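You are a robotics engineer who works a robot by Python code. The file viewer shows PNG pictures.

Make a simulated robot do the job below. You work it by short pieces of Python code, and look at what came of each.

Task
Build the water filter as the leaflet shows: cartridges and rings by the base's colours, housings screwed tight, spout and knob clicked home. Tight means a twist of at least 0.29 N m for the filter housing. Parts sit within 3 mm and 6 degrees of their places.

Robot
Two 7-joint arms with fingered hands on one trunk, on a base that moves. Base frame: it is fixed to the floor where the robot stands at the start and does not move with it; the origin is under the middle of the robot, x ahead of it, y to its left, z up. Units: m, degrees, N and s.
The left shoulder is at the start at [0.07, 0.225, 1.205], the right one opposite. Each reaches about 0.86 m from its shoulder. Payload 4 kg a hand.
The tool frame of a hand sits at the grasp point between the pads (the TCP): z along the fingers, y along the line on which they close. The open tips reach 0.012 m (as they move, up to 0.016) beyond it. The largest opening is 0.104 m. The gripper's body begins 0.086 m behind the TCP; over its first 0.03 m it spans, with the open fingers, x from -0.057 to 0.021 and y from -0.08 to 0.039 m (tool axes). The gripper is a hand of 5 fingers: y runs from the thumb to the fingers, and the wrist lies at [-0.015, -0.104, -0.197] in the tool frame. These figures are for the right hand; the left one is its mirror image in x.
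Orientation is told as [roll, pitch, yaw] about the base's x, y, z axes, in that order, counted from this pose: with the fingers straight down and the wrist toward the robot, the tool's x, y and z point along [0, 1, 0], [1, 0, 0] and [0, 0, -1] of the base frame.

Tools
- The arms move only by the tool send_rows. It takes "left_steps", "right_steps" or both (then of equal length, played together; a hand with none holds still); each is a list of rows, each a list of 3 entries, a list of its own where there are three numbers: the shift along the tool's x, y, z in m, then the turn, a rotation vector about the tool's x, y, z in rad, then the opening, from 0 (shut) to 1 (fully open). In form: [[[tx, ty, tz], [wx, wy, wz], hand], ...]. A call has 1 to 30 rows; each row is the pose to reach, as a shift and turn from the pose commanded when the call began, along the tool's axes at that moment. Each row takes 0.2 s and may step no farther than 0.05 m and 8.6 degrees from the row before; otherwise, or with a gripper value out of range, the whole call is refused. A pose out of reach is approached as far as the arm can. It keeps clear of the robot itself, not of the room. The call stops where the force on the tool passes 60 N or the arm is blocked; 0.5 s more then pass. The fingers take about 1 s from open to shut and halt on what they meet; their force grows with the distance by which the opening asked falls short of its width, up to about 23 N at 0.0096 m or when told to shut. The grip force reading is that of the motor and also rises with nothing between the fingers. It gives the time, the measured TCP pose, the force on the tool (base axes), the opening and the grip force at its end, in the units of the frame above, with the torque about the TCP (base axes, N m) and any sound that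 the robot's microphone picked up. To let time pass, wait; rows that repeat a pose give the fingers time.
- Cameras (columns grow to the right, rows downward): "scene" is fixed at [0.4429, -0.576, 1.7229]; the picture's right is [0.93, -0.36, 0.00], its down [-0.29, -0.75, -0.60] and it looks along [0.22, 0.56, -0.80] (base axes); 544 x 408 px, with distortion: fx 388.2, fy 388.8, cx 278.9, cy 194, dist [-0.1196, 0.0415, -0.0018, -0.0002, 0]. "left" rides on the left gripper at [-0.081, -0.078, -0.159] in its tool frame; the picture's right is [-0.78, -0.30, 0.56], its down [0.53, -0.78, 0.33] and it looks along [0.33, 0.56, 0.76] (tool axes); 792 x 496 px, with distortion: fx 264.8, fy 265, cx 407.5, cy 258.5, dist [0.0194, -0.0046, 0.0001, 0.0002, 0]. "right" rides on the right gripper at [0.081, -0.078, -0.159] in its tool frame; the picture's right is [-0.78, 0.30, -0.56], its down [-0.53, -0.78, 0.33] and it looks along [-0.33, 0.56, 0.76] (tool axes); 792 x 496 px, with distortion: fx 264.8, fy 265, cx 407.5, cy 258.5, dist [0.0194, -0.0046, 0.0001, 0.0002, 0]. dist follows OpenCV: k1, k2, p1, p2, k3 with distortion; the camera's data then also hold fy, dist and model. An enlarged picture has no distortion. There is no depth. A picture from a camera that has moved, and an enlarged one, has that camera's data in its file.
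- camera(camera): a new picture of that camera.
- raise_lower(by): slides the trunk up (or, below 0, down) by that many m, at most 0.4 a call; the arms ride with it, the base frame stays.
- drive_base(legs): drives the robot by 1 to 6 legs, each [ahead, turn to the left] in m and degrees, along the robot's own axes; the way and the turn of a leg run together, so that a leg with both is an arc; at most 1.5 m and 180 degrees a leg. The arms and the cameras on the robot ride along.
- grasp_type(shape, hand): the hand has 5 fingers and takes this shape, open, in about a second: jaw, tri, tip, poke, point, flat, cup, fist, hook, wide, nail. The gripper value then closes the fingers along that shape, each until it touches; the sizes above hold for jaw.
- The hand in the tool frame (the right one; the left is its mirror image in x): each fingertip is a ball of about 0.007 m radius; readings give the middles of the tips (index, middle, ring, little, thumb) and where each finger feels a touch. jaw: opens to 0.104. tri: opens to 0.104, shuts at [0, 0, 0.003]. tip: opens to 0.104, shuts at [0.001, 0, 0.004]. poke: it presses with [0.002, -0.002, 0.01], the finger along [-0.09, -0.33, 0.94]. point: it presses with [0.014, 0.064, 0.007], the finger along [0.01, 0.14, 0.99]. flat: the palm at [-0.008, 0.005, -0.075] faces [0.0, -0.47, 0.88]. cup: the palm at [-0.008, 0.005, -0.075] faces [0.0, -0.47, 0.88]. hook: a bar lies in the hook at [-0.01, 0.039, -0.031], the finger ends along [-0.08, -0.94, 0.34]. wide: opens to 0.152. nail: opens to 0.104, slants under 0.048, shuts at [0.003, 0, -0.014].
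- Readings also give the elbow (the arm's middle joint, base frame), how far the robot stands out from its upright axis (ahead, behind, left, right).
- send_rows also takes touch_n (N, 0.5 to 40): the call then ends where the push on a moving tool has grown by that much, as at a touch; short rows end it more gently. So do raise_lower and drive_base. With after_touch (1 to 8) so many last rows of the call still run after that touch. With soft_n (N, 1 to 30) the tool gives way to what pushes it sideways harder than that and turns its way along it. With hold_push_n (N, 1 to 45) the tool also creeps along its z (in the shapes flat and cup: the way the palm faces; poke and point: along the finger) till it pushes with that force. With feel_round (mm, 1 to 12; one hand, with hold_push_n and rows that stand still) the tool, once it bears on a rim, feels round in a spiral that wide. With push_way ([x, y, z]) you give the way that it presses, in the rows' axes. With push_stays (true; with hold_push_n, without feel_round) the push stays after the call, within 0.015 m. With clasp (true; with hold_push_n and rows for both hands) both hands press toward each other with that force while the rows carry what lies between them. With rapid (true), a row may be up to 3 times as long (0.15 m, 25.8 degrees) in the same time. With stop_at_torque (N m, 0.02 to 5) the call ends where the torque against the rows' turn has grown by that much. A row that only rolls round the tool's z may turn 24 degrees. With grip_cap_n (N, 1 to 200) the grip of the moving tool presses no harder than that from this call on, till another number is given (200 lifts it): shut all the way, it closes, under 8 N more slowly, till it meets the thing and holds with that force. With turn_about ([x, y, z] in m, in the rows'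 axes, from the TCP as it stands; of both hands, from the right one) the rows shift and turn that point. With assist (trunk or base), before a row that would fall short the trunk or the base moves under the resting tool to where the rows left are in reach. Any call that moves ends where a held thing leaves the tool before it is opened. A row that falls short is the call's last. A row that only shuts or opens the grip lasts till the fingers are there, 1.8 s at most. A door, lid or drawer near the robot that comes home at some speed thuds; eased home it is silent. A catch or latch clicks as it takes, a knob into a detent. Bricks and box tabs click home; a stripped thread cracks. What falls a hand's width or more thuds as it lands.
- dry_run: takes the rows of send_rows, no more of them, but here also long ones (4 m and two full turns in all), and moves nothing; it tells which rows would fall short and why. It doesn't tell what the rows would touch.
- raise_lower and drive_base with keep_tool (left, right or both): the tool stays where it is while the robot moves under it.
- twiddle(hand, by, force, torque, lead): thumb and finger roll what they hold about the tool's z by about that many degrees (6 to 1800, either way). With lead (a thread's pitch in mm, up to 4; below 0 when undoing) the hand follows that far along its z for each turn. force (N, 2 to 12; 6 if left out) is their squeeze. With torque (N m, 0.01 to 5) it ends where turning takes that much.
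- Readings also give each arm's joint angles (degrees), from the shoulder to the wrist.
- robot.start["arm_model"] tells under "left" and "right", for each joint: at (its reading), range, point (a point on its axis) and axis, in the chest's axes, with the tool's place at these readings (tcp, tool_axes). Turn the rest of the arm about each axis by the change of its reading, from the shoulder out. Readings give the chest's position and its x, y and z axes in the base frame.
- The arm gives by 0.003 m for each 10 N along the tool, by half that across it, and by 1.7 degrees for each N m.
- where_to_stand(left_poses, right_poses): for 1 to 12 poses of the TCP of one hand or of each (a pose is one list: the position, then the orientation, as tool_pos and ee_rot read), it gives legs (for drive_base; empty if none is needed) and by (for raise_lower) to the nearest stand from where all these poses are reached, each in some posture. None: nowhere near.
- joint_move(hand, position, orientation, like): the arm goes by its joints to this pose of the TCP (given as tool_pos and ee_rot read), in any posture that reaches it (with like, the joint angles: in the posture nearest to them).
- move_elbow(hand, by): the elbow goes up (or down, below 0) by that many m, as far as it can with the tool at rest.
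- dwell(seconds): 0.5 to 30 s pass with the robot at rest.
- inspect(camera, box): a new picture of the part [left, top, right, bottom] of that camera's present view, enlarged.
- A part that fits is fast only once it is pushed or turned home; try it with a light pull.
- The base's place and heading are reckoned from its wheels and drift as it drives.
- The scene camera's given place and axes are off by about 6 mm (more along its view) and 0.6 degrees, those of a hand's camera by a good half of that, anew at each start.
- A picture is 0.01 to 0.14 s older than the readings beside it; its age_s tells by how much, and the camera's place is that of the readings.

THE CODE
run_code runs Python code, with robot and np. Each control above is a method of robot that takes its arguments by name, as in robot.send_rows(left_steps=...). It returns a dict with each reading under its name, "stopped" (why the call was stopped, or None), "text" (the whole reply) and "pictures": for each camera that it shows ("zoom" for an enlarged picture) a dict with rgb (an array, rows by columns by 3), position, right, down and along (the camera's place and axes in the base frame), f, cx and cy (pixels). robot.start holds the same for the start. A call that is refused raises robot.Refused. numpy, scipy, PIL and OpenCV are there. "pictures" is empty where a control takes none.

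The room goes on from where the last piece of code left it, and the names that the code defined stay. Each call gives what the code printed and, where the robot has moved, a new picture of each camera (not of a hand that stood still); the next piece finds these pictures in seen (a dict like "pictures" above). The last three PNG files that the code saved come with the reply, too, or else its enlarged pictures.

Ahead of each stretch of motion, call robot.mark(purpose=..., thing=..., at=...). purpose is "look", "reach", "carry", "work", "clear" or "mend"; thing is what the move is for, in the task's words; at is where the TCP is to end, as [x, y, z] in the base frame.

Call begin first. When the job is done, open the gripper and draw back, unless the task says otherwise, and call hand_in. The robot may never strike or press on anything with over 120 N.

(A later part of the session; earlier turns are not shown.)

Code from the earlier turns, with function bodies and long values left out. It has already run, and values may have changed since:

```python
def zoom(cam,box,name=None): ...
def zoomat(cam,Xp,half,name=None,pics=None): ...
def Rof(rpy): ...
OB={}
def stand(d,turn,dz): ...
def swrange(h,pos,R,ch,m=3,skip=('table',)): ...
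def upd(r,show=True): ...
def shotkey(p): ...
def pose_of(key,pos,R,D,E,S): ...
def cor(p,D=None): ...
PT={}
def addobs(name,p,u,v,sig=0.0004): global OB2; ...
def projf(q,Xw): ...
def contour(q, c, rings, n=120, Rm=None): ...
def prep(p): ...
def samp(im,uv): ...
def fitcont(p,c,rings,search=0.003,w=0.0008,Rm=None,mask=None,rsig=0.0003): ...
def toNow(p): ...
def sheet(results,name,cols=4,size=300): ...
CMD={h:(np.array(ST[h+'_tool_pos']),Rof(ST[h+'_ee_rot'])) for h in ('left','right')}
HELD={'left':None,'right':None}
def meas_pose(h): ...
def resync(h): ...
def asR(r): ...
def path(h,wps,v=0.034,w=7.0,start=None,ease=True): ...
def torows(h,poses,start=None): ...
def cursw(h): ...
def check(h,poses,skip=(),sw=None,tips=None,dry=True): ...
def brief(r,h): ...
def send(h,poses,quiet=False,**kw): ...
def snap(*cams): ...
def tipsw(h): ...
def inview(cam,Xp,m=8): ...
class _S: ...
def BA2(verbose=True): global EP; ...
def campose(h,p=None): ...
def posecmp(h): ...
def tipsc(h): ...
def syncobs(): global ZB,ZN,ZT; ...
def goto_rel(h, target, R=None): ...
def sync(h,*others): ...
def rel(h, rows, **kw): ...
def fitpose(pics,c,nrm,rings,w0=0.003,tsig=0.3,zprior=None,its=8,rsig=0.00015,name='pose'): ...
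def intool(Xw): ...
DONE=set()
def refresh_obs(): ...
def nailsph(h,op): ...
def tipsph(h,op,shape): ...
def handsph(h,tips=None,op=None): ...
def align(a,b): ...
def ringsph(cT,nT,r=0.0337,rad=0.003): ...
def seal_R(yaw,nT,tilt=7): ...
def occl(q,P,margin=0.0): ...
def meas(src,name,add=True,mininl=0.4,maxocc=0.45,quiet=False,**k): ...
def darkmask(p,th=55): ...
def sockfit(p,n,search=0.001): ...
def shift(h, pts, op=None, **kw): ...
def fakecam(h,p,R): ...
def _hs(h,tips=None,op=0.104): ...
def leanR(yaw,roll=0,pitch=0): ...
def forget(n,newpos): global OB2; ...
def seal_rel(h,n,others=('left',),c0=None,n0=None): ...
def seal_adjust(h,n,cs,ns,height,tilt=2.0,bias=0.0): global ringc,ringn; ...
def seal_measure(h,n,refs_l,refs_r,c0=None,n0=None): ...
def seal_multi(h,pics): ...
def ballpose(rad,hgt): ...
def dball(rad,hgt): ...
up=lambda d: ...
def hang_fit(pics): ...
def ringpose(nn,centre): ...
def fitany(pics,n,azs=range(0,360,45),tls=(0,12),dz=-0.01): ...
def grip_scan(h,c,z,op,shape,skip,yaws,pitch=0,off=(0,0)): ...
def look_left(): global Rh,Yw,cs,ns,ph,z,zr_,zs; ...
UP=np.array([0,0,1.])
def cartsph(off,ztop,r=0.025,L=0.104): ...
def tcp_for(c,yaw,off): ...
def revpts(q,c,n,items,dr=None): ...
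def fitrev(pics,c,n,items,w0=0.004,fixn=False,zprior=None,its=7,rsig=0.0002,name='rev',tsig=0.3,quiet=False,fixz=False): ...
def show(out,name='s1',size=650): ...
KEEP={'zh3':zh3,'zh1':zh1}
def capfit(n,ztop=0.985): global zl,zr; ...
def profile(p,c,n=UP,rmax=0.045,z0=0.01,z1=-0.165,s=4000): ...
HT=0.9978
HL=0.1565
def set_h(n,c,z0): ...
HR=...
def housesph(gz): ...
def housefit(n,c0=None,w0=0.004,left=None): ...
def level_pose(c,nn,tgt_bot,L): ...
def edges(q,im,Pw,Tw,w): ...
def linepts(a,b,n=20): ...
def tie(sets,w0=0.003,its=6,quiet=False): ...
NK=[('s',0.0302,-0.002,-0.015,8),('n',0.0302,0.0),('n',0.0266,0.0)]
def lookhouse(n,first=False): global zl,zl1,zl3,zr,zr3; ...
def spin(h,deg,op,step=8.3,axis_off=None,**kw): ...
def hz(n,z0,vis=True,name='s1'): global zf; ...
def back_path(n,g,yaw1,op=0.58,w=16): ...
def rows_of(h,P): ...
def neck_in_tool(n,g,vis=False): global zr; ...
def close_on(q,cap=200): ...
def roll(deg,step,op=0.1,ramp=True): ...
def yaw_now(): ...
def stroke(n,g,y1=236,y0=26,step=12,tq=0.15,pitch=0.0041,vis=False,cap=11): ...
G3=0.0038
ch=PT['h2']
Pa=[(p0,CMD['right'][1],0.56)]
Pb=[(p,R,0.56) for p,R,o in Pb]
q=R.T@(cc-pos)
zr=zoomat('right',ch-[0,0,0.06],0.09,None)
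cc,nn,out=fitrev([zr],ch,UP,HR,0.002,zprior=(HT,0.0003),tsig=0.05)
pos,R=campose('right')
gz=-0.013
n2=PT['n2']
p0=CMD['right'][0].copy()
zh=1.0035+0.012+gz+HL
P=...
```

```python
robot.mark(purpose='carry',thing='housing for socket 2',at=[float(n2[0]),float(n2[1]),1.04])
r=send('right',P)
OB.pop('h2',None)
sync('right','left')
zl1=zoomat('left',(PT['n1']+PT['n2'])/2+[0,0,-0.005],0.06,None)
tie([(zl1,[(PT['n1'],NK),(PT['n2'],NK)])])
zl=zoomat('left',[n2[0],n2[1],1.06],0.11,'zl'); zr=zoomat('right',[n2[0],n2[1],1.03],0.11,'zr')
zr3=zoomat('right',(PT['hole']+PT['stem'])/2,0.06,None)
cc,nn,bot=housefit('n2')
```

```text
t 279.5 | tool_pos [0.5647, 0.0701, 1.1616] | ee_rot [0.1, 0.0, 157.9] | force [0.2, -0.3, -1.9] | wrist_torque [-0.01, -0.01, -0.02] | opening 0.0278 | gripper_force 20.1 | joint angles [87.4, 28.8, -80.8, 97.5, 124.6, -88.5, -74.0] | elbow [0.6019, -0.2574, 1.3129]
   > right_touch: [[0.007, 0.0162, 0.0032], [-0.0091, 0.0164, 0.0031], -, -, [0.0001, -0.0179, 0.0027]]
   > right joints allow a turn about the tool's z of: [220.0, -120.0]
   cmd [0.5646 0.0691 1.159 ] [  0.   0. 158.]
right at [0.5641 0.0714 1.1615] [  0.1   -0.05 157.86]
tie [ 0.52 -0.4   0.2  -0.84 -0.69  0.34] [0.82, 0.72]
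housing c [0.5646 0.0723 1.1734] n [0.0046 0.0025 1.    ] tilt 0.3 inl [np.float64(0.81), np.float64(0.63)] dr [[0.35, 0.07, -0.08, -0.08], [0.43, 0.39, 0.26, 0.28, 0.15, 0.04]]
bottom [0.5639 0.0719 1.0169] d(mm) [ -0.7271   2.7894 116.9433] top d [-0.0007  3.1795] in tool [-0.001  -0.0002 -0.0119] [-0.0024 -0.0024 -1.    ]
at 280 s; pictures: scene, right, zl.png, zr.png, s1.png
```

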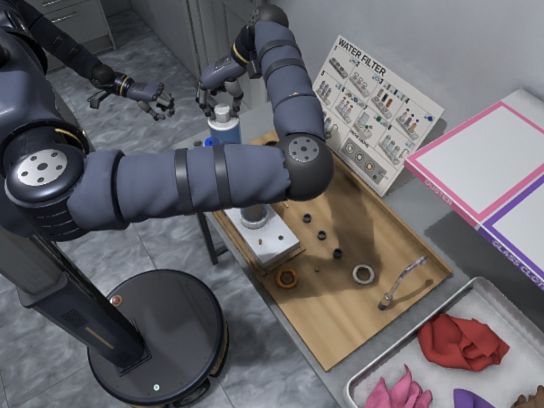

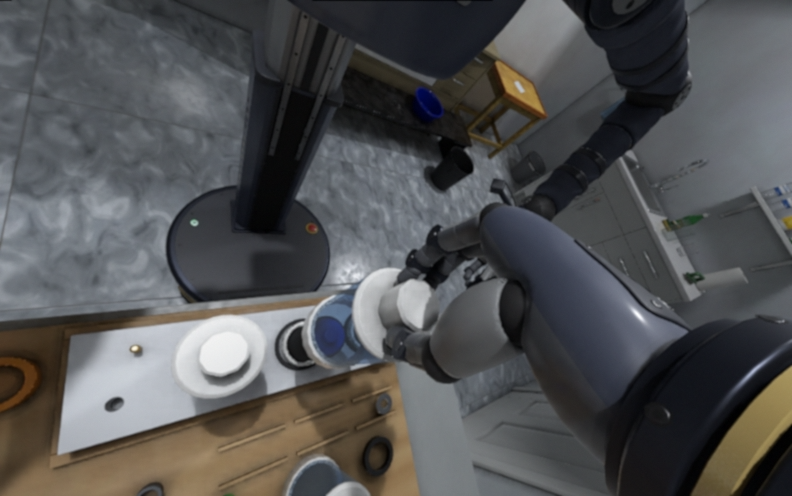

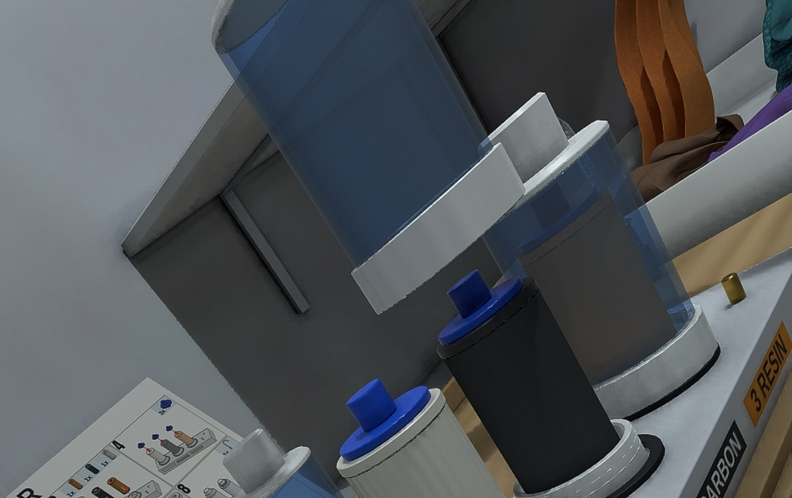

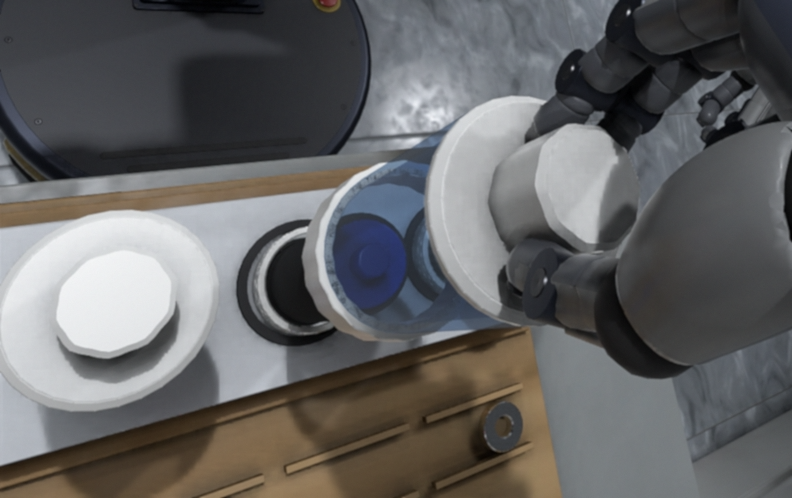

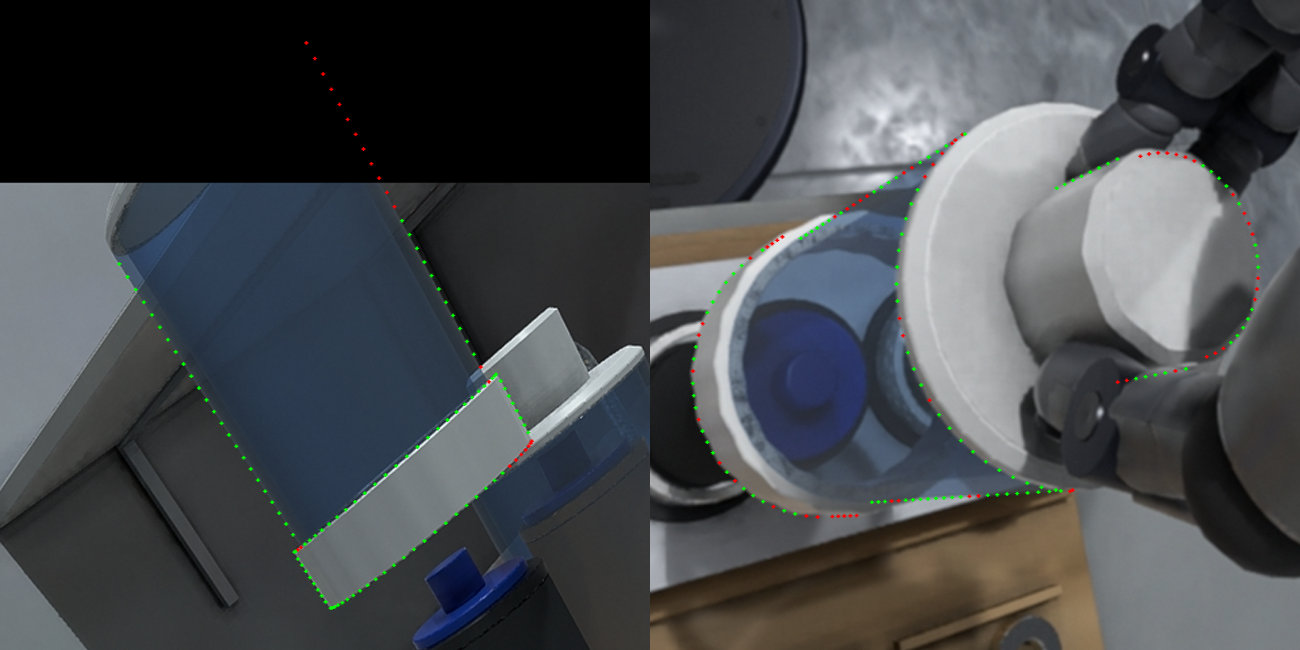

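```python
CMD['right']=campose('right')
pa,Ra=level_pose(cc,nn,[n2[0],n2[1],1.006],HL); pb,Rb=level_pose(cc,nn,[n2[0]-0.0012,n2[1]+0.0008,0.909],HL)
P=path('right',[(pa,Ra,0.1),(pa-[0,0,0.02],Ra,0.1),(pb,Rb,0.1)],v=0.016)
P=[(p,R_,0.1) for p,R_,o in P]
t=robot.dry_run(right_steps=rows_of('right',P))['text']; assert t.startswith('every row'),t
r=send('right',P)
HOLE=[('a',0.0067,0.0)]; STEMT=[('s',0.004,-0.003,-0.013,6),('f',0.004,-0.0005)]
H3T=[('a',0.035,-0.031),('a',0.0172,-0.001)]
def look2(n,necks,rt):
    global zl,zr
    sync('right','left'); c=PT[n]
    zl1=zoomat('left',(PT['n1']+PT['n2'])/2+[0,0,-0.005],0.06,None)
    tie([(zl1,necks)])
    if rt: 
        o=tie([(zoomat('right',X,hs,None),objs) for X,hs,objs in rt]); show(o,'s2',450)
    zl=zoomat('left',[c[0],c[1],0.96],0.10,'zl'); zr=zoomat('right',[c[0],c[1],0.95],0.09,None)
    return housefit(n,w0=0.003)
top3=PT['n3']*[1,1,0]+[0,0,0.880+G3+HL]
cc,nn,bot=look2('n2',[(PT['n1'],NK),(PT['n2'],NK[:1])],[((PT['hole']+PT['stem'])/2,0.05,[(PT['hole'],HOLE),(PT['stem'],STEMT)])])
```

```text
t 281.7 | tool_pos [0.5645, 0.0676, 1.0533] | ee_rot [-0.3, 0.3, 157.7] | force [1.2, -0.4, -1.4] | wrist_torque [0.0, -0.01, 0.02] | opening 0.0278 | gripper_force 19.8 | joint angles [77.7, 29.6, -86.9, 97.3, 115.0, -80.7, -80.7] | elbow [0.5952, -0.2597, 1.2657]
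   > right_touch: [[0.0073, 0.0153, 0.003], [-0.0082, 0.0165, 0.0038], -, -, [-0.0005, -0.0175, 0.0025]]
   > right joints allow a turn about the tool's z of: [210.0, -120.0]
   cmd [0.5629 0.0691 1.0536] [ -0.14   0.14 157.86]
right at [0.5654 0.0689 1.0533] [ -0.5    0.49 157.84]
tie [ 0.48 -0.38  0.17 -0.63 -0.79  0.06] [0.82, 0.38]
tie [-1.31  0.44  0.06  0.26  2.05 -2.72] [0.77, 0.67]
housing c [0.5645 0.0686 1.0671] n [-0.0078 -0.0101  0.9999] tilt 0.7 inl [np.float64(0.53), np.float64(0.67)] dr [[-0.09, -0.02, 0.15, 0.0], [-0.26, 0.15, -0.12, -0.3, -0.39, -0.09]]
bottom [0.5658 0.0702 0.9106] d(mm) [ 1.1427  1.096  10.5761] top d [-0.0761 -0.4808] in tool [ 0.0005  0.0006 -0.0138] [ 0.0035 -0.0051 -1.    ]
at 282 s; pictures: scene, right, s2.png, zl.png, s1.png
```

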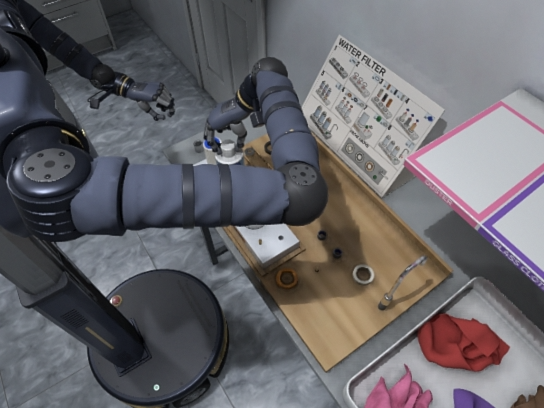

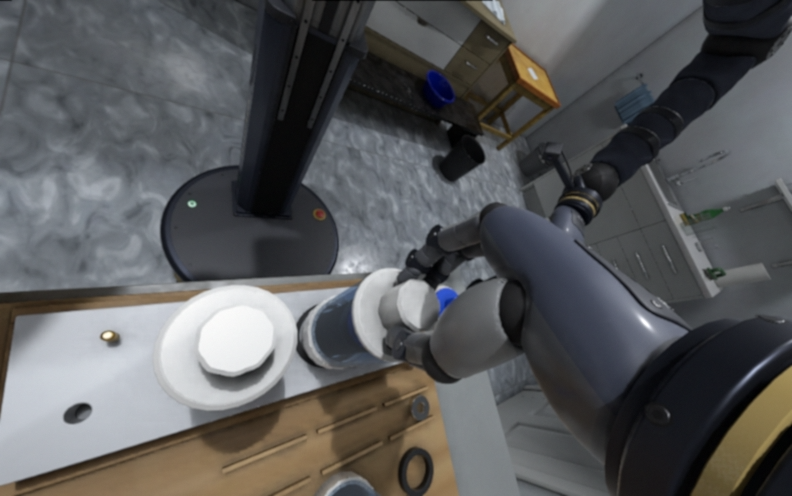

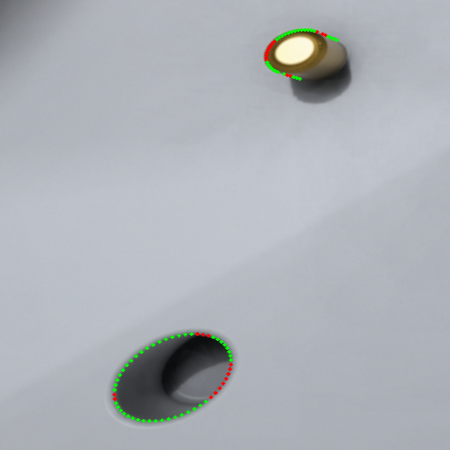

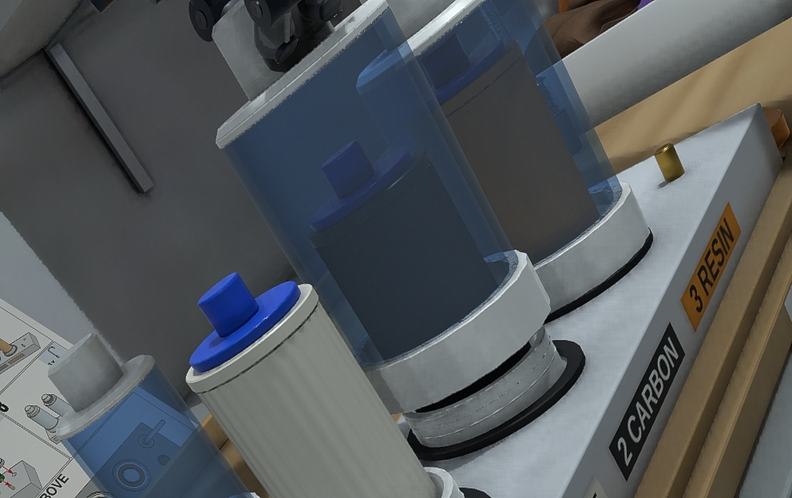

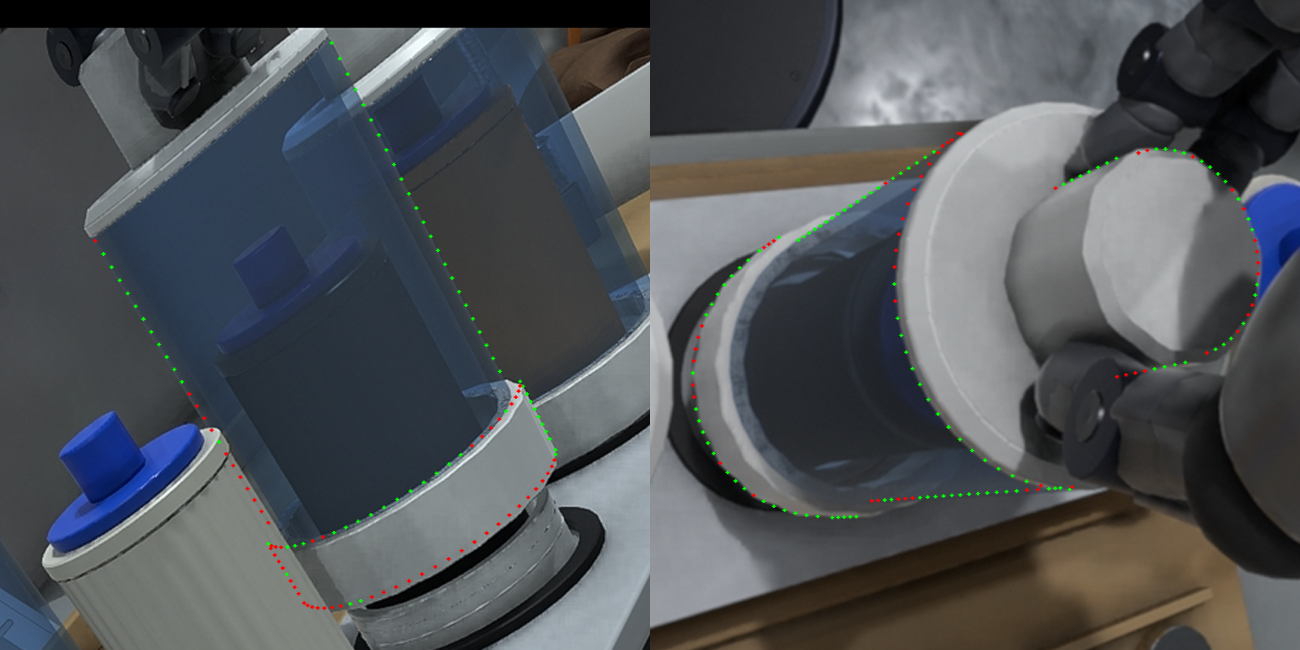

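```python
CMD['right']=campose('right')
pa,Ra=level_pose(cc,nn,[n2[0],n2[1]-0.0003,0.906],HL)
P=[(pa-[0,0,z],Ra,0.1) for z in (0,0.003,0.005,0.007,0.009,0.011,0.013,0.016,0.019)]
r=send('right',P,touch_n=4)
HLf=[('s',0.0347,-0.036,-0.13),('s',0.0378,-0.137,-0.154,8),('n',0.0376,-0.1565)]
cc,nn,bot=look2('n2',[(PT['n1'],NK)],[((PT['hole']+PT['stem'])/2,0.05,[(PT['hole'],HOLE),(PT['stem'],STEMT)])])
```

```text
STOPPED: stopped in row 6 (right hand): the force on the tool changed by as much as was asked; the commanded pose now lies on the row's line, as far along as the tool got
t 283.4 | tool_pos [0.5644, 0.0676, 1.0408] | ee_rot [0.4, 0.1, 157.7] | force [3.2, -0.5, -1.2] | wrist_torque [-0.01, -0.03, -0.05] | opening 0.0277 | gripper_force 19.9 | joint angles [76.5, 29.0, -87.4, 96.2, 114.3, -80.7, -81.1] | elbow [0.593, -0.2569, 1.2587]
   > right_touch: [[0.0066, 0.0157, 0.0032], [-0.0067, 0.0158, 0.0028], -, -, [0.0002, -0.019, 0.0026]]
   > right joints allow a turn about the tool's z of: [210.0, -120.0]
   > stopped in row 6 (right hand): the force on the tool changed by as much as was asked; the commanded pose now lies on the row's line, as far along as the tool got
   cmd [0.5644 0.0676 1.0408] [  0.4   0.1 157.7]
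right at [0.5635 0.0687 1.04  ] [  0.34   0.09 157.66]
tie [ 0.23 -0.41  0.51 -1.   -0.94 -0.39] [0.76]
tie [ 0.08  0.59  0.53  0.28 -1.02 -2.07] [0.7, 0.67]
housing c [0.5647 0.0686 1.0532] n [-0.0045  0.0024  1.    ] tilt 0.3 inl [np.float64(0.64), np.float64(0.7)] dr [[0.09, 0.09, 0.05], [-0.1, 0.3, 0.05, -0.19, -0.44, -0.16]]
bottom [0.5654 0.0682 0.8967] d(mm) [ 0.7549 -0.9004 -3.2593] top d [ 0.058  -0.5281] in tool [-0.0003 -0.0011 -0.0132] [ 0.0055  0.0035 -1.    ]
at 283 s; pictures: scene, right, s2.png, zl.png, s1.png
```

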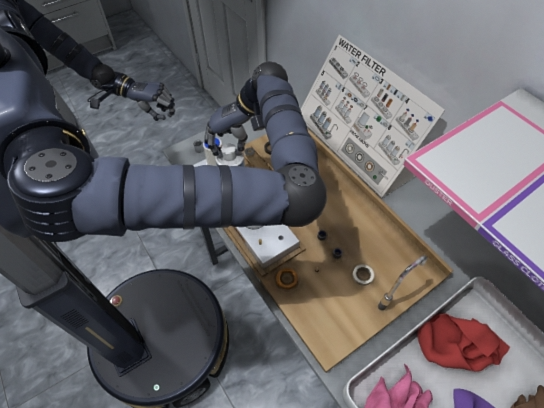

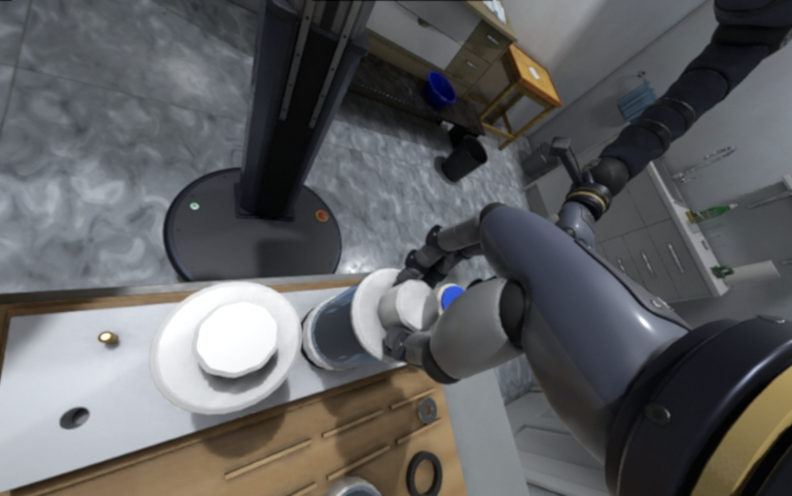

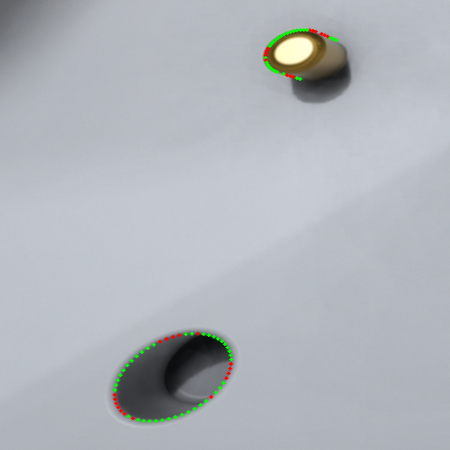

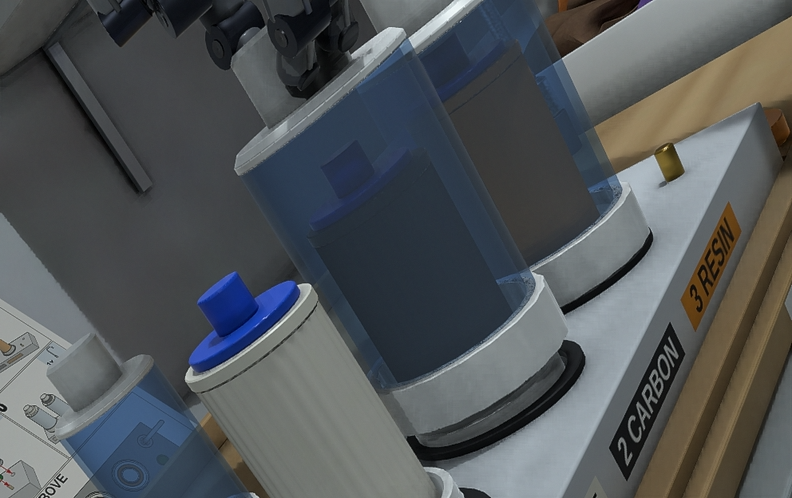

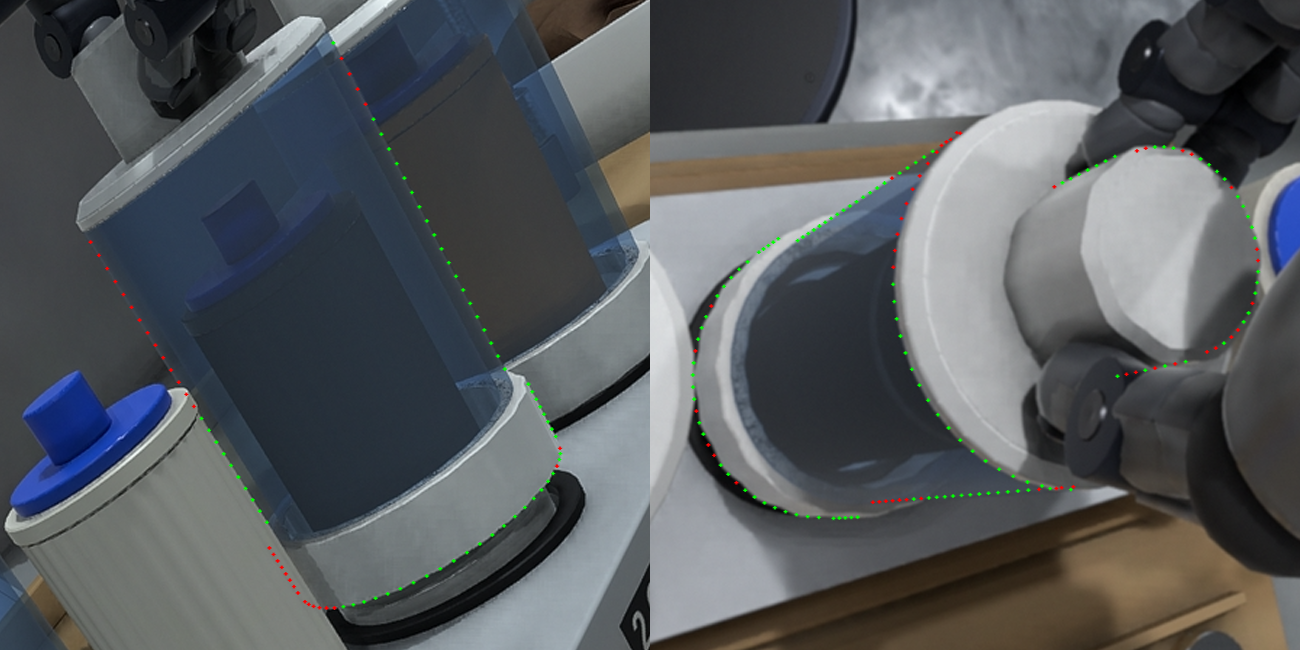

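```python
HELD['right']=None
set_h('H2',PT['n2'],0.8967); DONE.add('H2')
pos=CMD['right'][0]
check('right',[(pos-[0,0,0.012],Rof([0,0,y]),0.58) for y in range(24,240,12)],skip=('H2','black','cap2'),dry=False)
ya=yaw_now(); rows=roll(ya-24,9)
t=robot.dry_run(right_steps=rows)['text']; assert t.startswith('every row'),t
robot.mark(purpose='work',thing='housing on socket 2',at=[float(n2[0]),float(n2[1]),1.03])
r=rel('right',rows,hold_push_n=4,stop_at_torque=0.2)
print('turned',ya-yaw_now()); TOT=ya-yaw_now()
g=hz('n2',0.8948)
```

```text
18 rows; clearance: [('hand', 'H3', 0.0217, 7, 32), ('hand', 'cap1', 0.0457, 8, 39), ('hand', 'white', 0.0462, 8, 39), ('hand', 'orange', 0.0478, 6, 32), ('hand', 'cap3', 0.0606, 17, 25), ('arm', 'H3', 0.1419, 6, 14)]
end q [  77.   11.  -91.   87.  103. -113. -134.]
t 287.0 | tool_pos [0.5645, 0.0685, 1.0402] | ee_rot [-0.1, 0.1, 23.9] | force [3.9, -1.4, 3.4] | wrist_torque [0.03, -0.04, 0.05] | opening 0.0276 | gripper_force 19.9 | joint angles [62.6, 32.0, -83.5, 133.2, 30.1, -95.9, 82.0] | elbow [0.5684, -0.2814, 1.1951]
   > right_touch: [[0.0072, 0.0164, 0.004], [-0.0072, 0.0169, 0.0035], -, -, [0.0017, -0.0173, 0.0023]]
   > right joints allow a turn about the tool's z of: [80.0, -250.0]
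right at [0.5652 0.0701 1.0394] [-0.16  0.09 23.89]
turned 133.77661827904151
seal bottom 0.8801 flange bottom 0.8940  height over base 13.92 mm
at 287 s; pictures: scene, right, zf.png, s1.png
```

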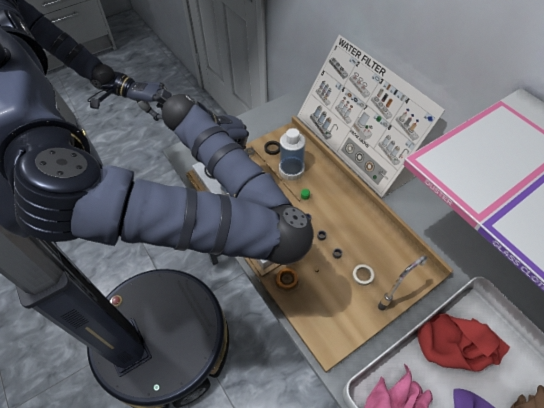

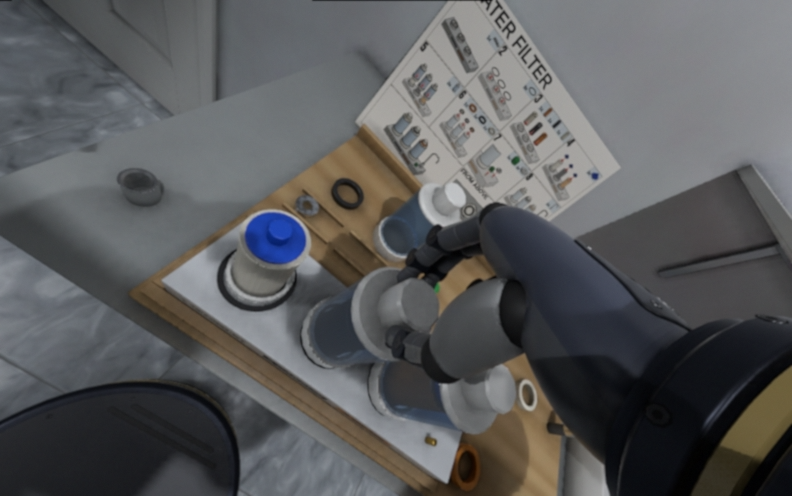

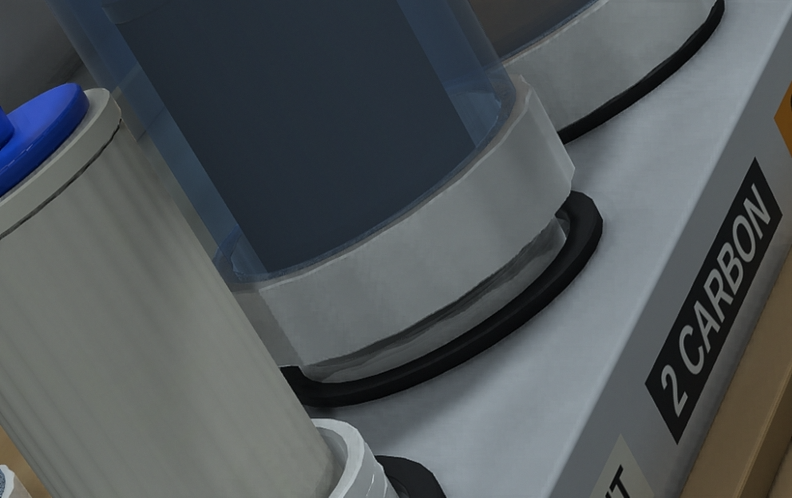

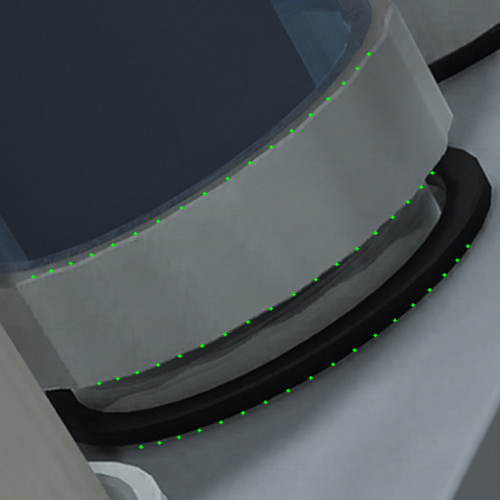

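```python
for i in range(2):
    g,r=stroke('n2',g,y1=238,y0=22,step=12,tq=0.16)
    if r['stopped']: break
```

```text
t 292.6 | tool_pos [0.5623, 0.0677, 1.036] | ee_rot [0.0, -0.4, -121.7] | force [0.2, 0.2, -0.3] | wrist_torque [0.01, 0.04, -0.03] | opening 0.0598 | gripper_force 0.1 | joint angles [88.5, 7.8, -104.4, 88.4, 110.5, -105.9, -144.1] | elbow [0.6071, -0.1335, 1.3133]
   > right joints allow a turn about the tool's z of: [140.0, -40.0]
right at [0.5618 0.0683 1.0355] [  -0.05   -0.39 -121.57]
neck in tool [  3.5  -2.2 -16.8] inl 0.72
t 294.2 | tool_pos [0.5674, 0.0674, 1.0397] | ee_rot [0.0, -0.4, -121.8] | force [-0.1, -0.8, -0.4] | wrist_torque [0.01, 0.01, 0.02] | opening 0.0307 | gripper_force 11.0 | joint angles [88.6, 7.9, -104.2, 87.7, 110.5, -106.5, -144.6] | elbow [0.6069, -0.1335, 1.3102]
   > right_touch: [[0.0061, 0.0159, 0.0037], [-0.0084, 0.0167, 0.0036], -, -, [-0.001, -0.0179, 0.0017]]
   > right joints allow a turn about the tool's z of: [140.0, -40.0]
right at [0.5655 0.0671 1.0388] [  -0.1    -0.49 -121.83]
t 298.6 | tool_pos [0.5653, 0.0696, 1.0373] | ee_rot [0.1, -0.1, 21.9] | force [-3.5, 2.9, 2.3] | wrist_torque [0.0, 0.02, 0.05] | opening 0.0293 | gripper_force 11.1 | joint angles [70.1, 31.8, -91.5, 132.5, 32.4, -93.0, 89.9] | elbow [0.5823, -0.279, 1.2276]
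   > right_touch: [[0.006, 0.0162, 0.0041], [-0.0081, 0.0157, 0.0039], -, -, [-0.0007, -0.0181, 0.003]]
   > right joints allow a turn about the tool's z of: [80.0, -250.0]
right at [0.5639 0.0713 1.037 ] [ 0.   -0.04 21.85]
turned 216.3 None
seal bottom 0.8806 flange bottom 0.8921  height over base 11.49 mm
t 303.9 | tool_pos [0.5685, 0.0653, 1.0317] | ee_rot [0.0, -0.2, -121.9] | force [1.1, -0.4, -0.8] | wrist_torque [0.01, 0.01, -0.02] | opening 0.0598 | gripper_force 0.0 | joint angles [87.4, 8.5, -103.4, 87.9, 109.2, -106.8, -144.5] | elbow [0.6097, -0.1382, 1.3047]
   > right joints allow a turn about the tool's z of: [290.0, -40.0]
right at [0.5666 0.0661 1.0329] [  -0.25   -0.22 -121.89]
neck in tool [ -2.7  -1.8 -17.8] inl 0.76
t 305.6 | tool_pos [0.5658, 0.0676, 1.0343] | ee_rot [-0.1, -0.2, -122.0] | force [-0.8, -0.1, 0.0] | wrist_torque [-0.01, -0.02, -0.04] | opening 0.0297 | gripper_force 10.9 | joint angles [87.5, 8.1, -103.1, 87.7, 109.5, -107.0, -144.0] | elbow [0.6082, -0.136, 1.3039]
   > right_touch: [[0.0074, 0.0158, 0.0046], [-0.0074, 0.0171, 0.0026], -, -, [0.0003, -0.0169, 0.0029]]
   > right joints allow a turn about the tool's z of: [290.0, -40.0]
right at [0.5644 0.0685 1.0363] [  -0.19   -0.3  -122.07]
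t 309.9 | tool_pos [0.567, 0.0686, 1.0323] | ee_rot [0.1, 0.3, 21.8] | force [-0.9, 0.0, 4.1] | wrist_torque [0.01, 0.01, 0.04] | opening 0.0295 | gripper_force 11.1 | joint angles [68.0, 31.9, -89.8, 132.4, 31.6, -93.7, 88.4] | elbow [0.5788, -0.2788, 1.2147]
   > right_touch: [[0.0071, 0.0163, 0.0036], [-0.0074, 0.0157, 0.0039], -, -, [0.0024, -0.0179, 0.003]]
   > right joints allow a turn about the tool's z of: [80.0, -250.0]
right at [0.5653 0.0698 1.0339] [-0.04  0.16 21.69]
turned 216.2 None
seal bottom 0.8807 flange bottom 0.8897  height over base 9.04 mm
at 310 s; pictures: scene, right, zr.png, zf.png
```

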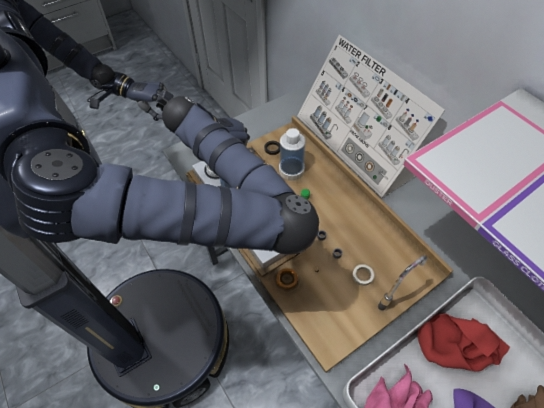

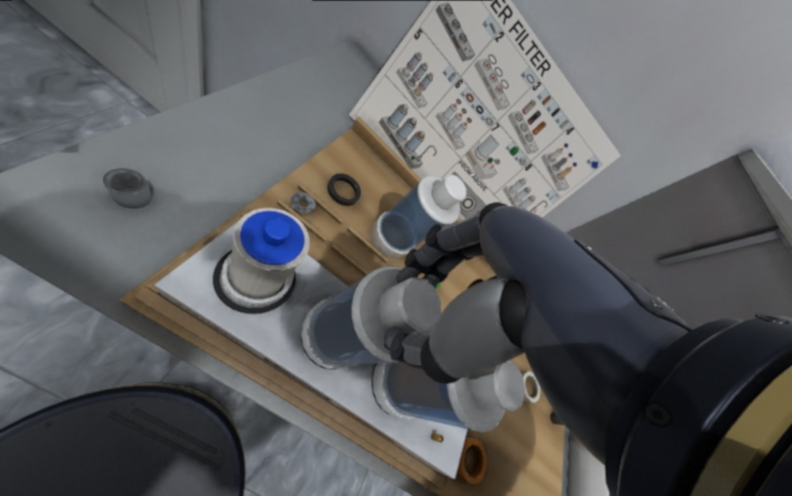

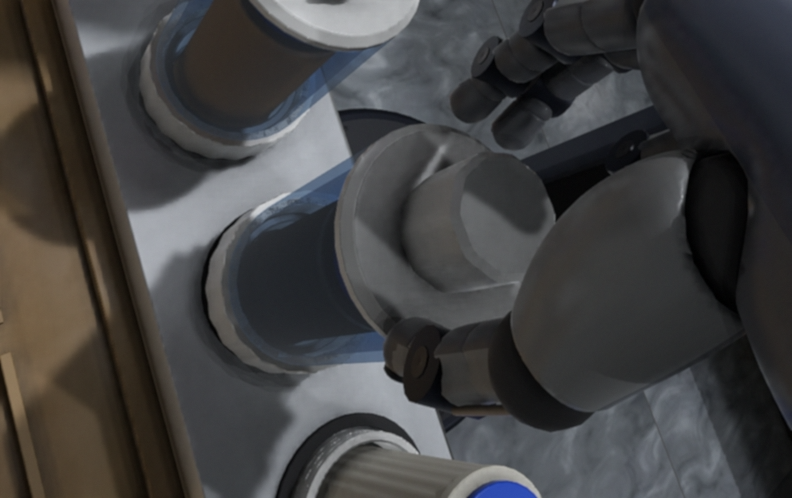

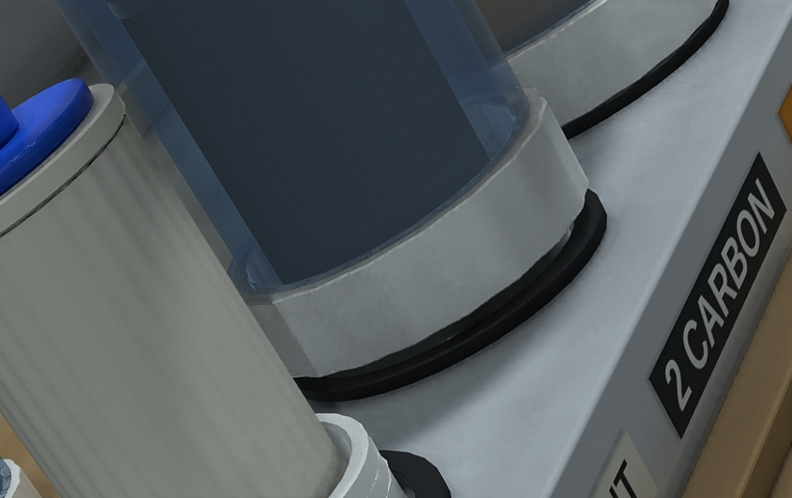

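```python
def back_path(n,g,yaw1,op=0.58,w=16):
    pos,R=CMD['right']; y0=yaw_now()
    c=PT[n]; tgt=np.array([c[0],c[1],0.880+g+HL-0.0095])
    P=[(pos,R,op)]
    y1=y0+7; P.append((tgt,Rof([0,0,y1]),op))
    k=int(np.ceil((yaw1-y1)/w)); s=np.linspace(0,1,k+2)[1:]; s=0.75*s+0.25*(0.5-0.5*np.cos(np.pi*s))
    for a in s: P.append((tgt,Rof([0,0,y1+a*(yaw1-y1)]),op))
    return P
g,r=stroke('n2',g,y1=238,y0=22,step=12,tq=0.16)
```

```text
t 315.1 | tool_pos [0.5659, 0.0686, 1.0327] | ee_rot [-0.2, -0.4, -121.5] | force [-0.5, 0.5, -0.2] | wrist_torque [-0.02, 0.0, -0.01] | opening 0.0598 | gripper_force 0.0 | joint angles [87.1, 8.3, -102.3, 88.0, 109.0, -107.8, -144.1] | elbow [0.6053, -0.1378, 1.3009]
   > right joints allow a turn about the tool's z of: [290.0, -40.0]
right at [0.5642 0.068  1.0331] [  -0.24   -0.32 -121.52]
neck in tool [  0.7  -0.9 -14.5] inl 0.75
t 316.8 | tool_pos [0.5654, 0.0685, 1.0354] | ee_rot [0.0, -0.3, -121.8] | force [0.8, -1.4, -0.2] | wrist_torque [-0.03, -0.02, 0.04] | opening 0.0272 | gripper_force 8.2 | joint angles [87.1, 8.0, -103.1, 87.5, 109.1, -107.1, -144.3] | elbow [0.6064, -0.1373, 1.3091]
   > right_touch: [[0.0054, 0.0162, 0.0042], [-0.0076, 0.0168, 0.0043], -, -, [0.0007, -0.0186, 0.0026]]
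   > right joints allow a turn about the tool's z of: [290.0, -40.0]
right at [0.5657 0.0684 1.0346] [  -0.23   -0.25 -121.7 ]
t 321.2 | tool_pos [0.5662, 0.0694, 1.0323] | ee_rot [0.1, -0.1, 22.1] | force [-0.8, 0.3, 2.8] | wrist_torque [-0.02, 0.03, 0.04] | opening 0.0265 | gripper_force 10.8 | joint angles [66.4, 32.1, -88.9, 132.3, 30.3, -93.8, 87.3] | elbow [0.5752, -0.2799, 1.2117]
   > right_touch: [[0.0079, 0.0146, 0.0044], [-0.0084, 0.015, 0.0031], -, -, [0.0002, -0.0185, 0.0027]]
   > right joints allow a turn about the tool's z of: [80.0, -250.0]
right at [0.5654 0.07   1.0318] [ 0.07 -0.07 22.2 ]
turned 216.1 None
seal bottom 0.8808 flange bottom 0.8874  height over base 6.57 mm
at 321 s; pictures: scene, zr.png, zf.png
```

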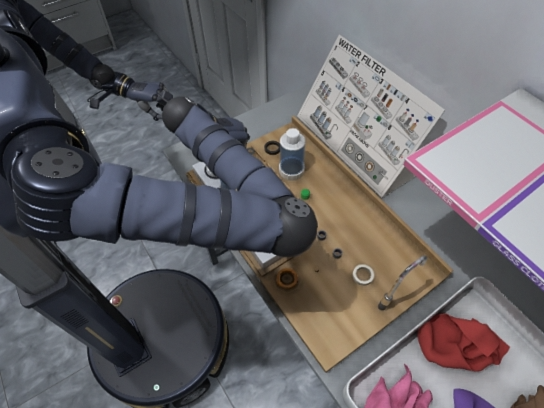

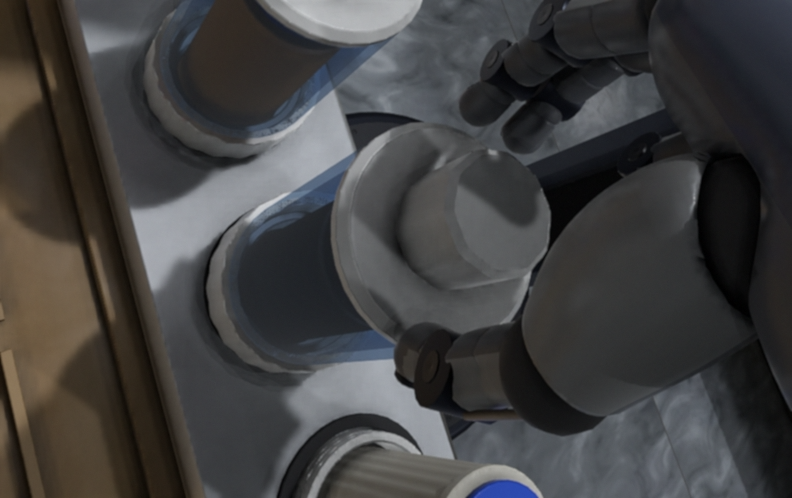

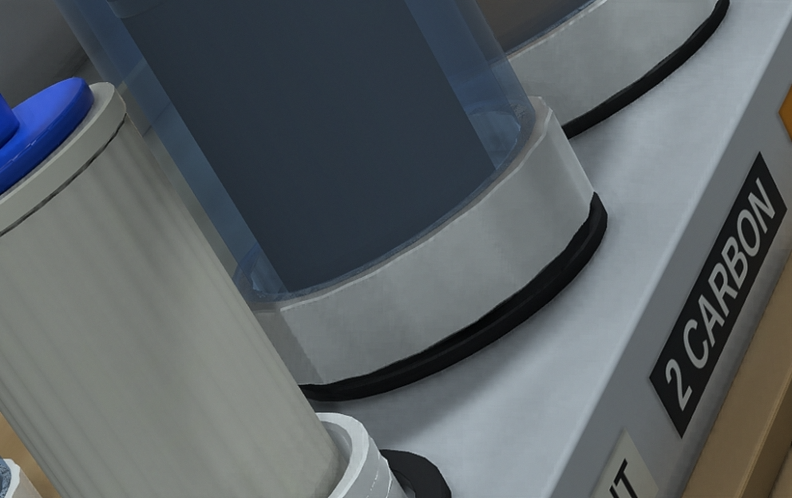

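```python
g,r=stroke('n2',g,y1=238,y0=22,step=11,tq=0.14)
```

```text
t 326.1 | tool_pos [0.5662, 0.0673, 1.0334] | ee_rot [0.2, -0.4, -122.0] | force [0.0, -0.3, 0.1] | wrist_torque [-0.02, -0.01, 0.0] | opening 0.0611 | gripper_force 0.1 | joint angles [89.2, 7.8, -105.0, 88.0, 110.9, -105.6, -144.4] | elbow [0.6049, -0.1346, 1.3118]
   > right joints allow a turn about the tool's z of: [140.0, -40.0]
right at [0.5651 0.0674 1.0341] [   0.22   -0.32 -121.96]
neck in tool [  0.3  -1.  -12.7] inl 0.80
t 327.7 | tool_pos [0.5668, 0.0672, 1.032] | ee_rot [0.1, -0.4, -122.2] | force [-0.3, -0.3, -0.5] | wrist_torque [0.01, -0.02, 0.0] | opening 0.0294 | gripper_force 10.5 | joint angles [88.9, 7.7, -105.0, 87.5, 110.9, -105.7, -144.5] | elbow [0.6069, -0.1364, 1.3099]
   > right_touch: [[0.007, 0.0166, 0.0034], [-0.0073, 0.017, 0.0044], -, -, [-0.0002, -0.0184, 0.0035]]
   > right joints allow a turn about the tool's z of: [140.0, -40.0]
right at [0.5645 0.0672 1.0321] [  -0.02   -0.38 -122.06]
t 332.3 | tool_pos [0.5667, 0.0688, 1.0287] | ee_rot [-0.3, 0.1, 22.0] | force [-3.0, 1.7, 1.9] | wrist_torque [0.01, 0.03, 0.05] | opening 0.0301 | gripper_force 11.5 | joint angles [70.2, 31.8, -92.1, 132.4, 32.2, -92.8, 89.9] | elbow [0.5834, -0.2749, 1.2208]
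   > right_touch: [[0.008, 0.0153, 0.0035], [-0.0075, 0.016, 0.0032], -, -, [0.0013, -0.018, 0.0021]]
   > right joints allow a turn about the tool's z of: [80.0, -250.0]
right at [0.565  0.0696 1.0283] [-0.39  0.02 22.02]
turned 215.9 None
seal bottom 0.8807 flange bottom 0.8849  height over base 4.27 mm
at 332 s; pictures: scene, right, zr.png, zf.png
```

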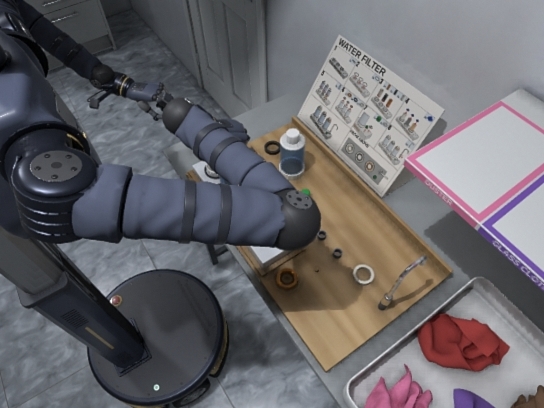

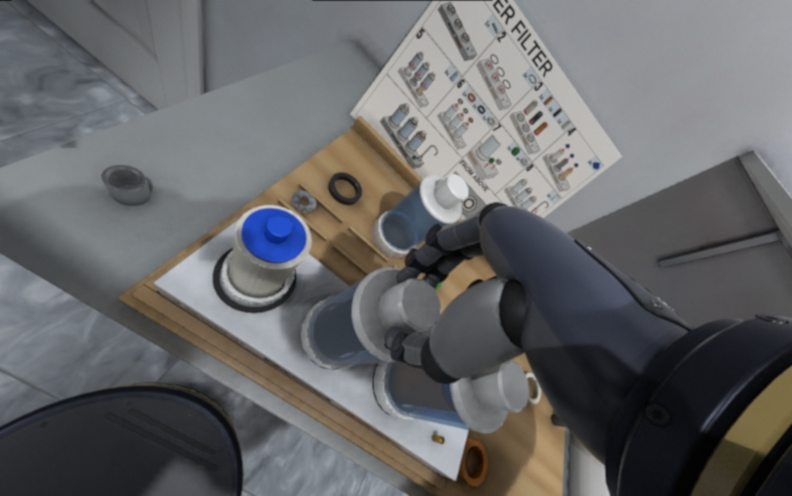

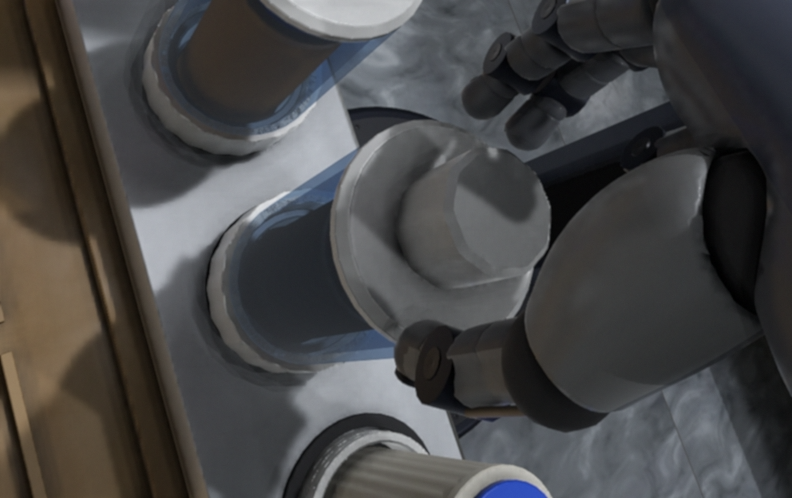

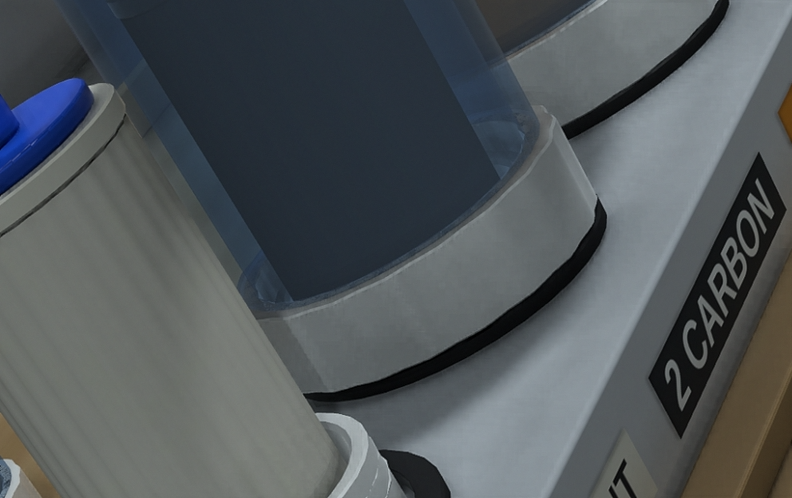

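```python
g,r=stroke('n2',g+0.0007,y1=185,y0=22,step=8,tq=0.13)
```

```text
t 336.5 | tool_pos [0.5648, 0.0693, 1.031] | ee_rot [0.0, -0.5, -174.9] | force [-0.1, -0.4, 0.4] | wrist_torque [-0.02, 0.0, -0.03] | opening 0.0607 | gripper_force 0.0 | joint angles [81.6, 20.3, -95.5, 87.9, 118.7, -91.2, -105.8] | elbow [0.6058, -0.2074, 1.2769]
   > right joints allow a turn about the tool's z of: [240.0, -90.0]
right at [0.5643 0.0678 1.0311] [  -0.04   -0.57 -174.96]
neck in tool [  0.5  -0.2 -11.3] inl 0.76
t 338.2 | tool_pos [0.5667, 0.0667, 1.0291] | ee_rot [0.1, -0.5, -175.1] | force [-0.1, 1.0, 0.3] | wrist_torque [0.0, -0.04, -0.03] | opening 0.0306 | gripper_force 10.5 | joint angles [81.3, 20.5, -95.6, 88.0, 118.4, -90.9, -105.8] | elbow [0.6053, -0.2093, 1.2755]
   > right_touch: [[0.0073, 0.0164, 0.0041], [-0.0069, 0.017, 0.0032], -, -, [0.0001, -0.0174, 0.0026]]
   > right joints allow a turn about the tool's z of: [240.0, -90.0]
right at [0.5638 0.0677 1.0293] [   0.02   -0.39 -175.02]
STOPPED: stopped in row 16 (right hand): the torque grew by the amount asked; the commanded pose is now the measured one
t 341.7 | tool_pos [0.5649, 0.0683, 1.0265] | ee_rot [0.3, -0.4, 82.2] | force [-0.6, 0.5, 1.7] | wrist_torque [-0.01, 0.01, 0.17] | opening 0.0292 | gripper_force 11.0 | joint angles [77.7, 45.4, -96.4, 123.9, 65.3, -45.8, 15.2] | elbow [0.5642, -0.3449, 1.2703]
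   > right_touch: [[0.0079, 0.0161, 0.0038], [-0.0073, 0.0163, 0.0043], -, -, [-0.001, -0.018, 0.003]]
   > right joints allow a turn about the tool's z of: [140.0, -190.0]
   > stopped in row 16 (right hand): the torque grew by the amount asked; the commanded pose is now the measured one
right at [0.5651 0.0686 1.0264] [ 0.27 -0.41 82.12]
turned 102.9 stopped in row 16 (right hand): the torque grew by the amount asked; the commanded pose is now the measured one
seal bottom 0.8807 flange bottom 0.8844  height over base 3.65 mm
at 342 s; pictures: scene, right, zr.png, zf.png
```

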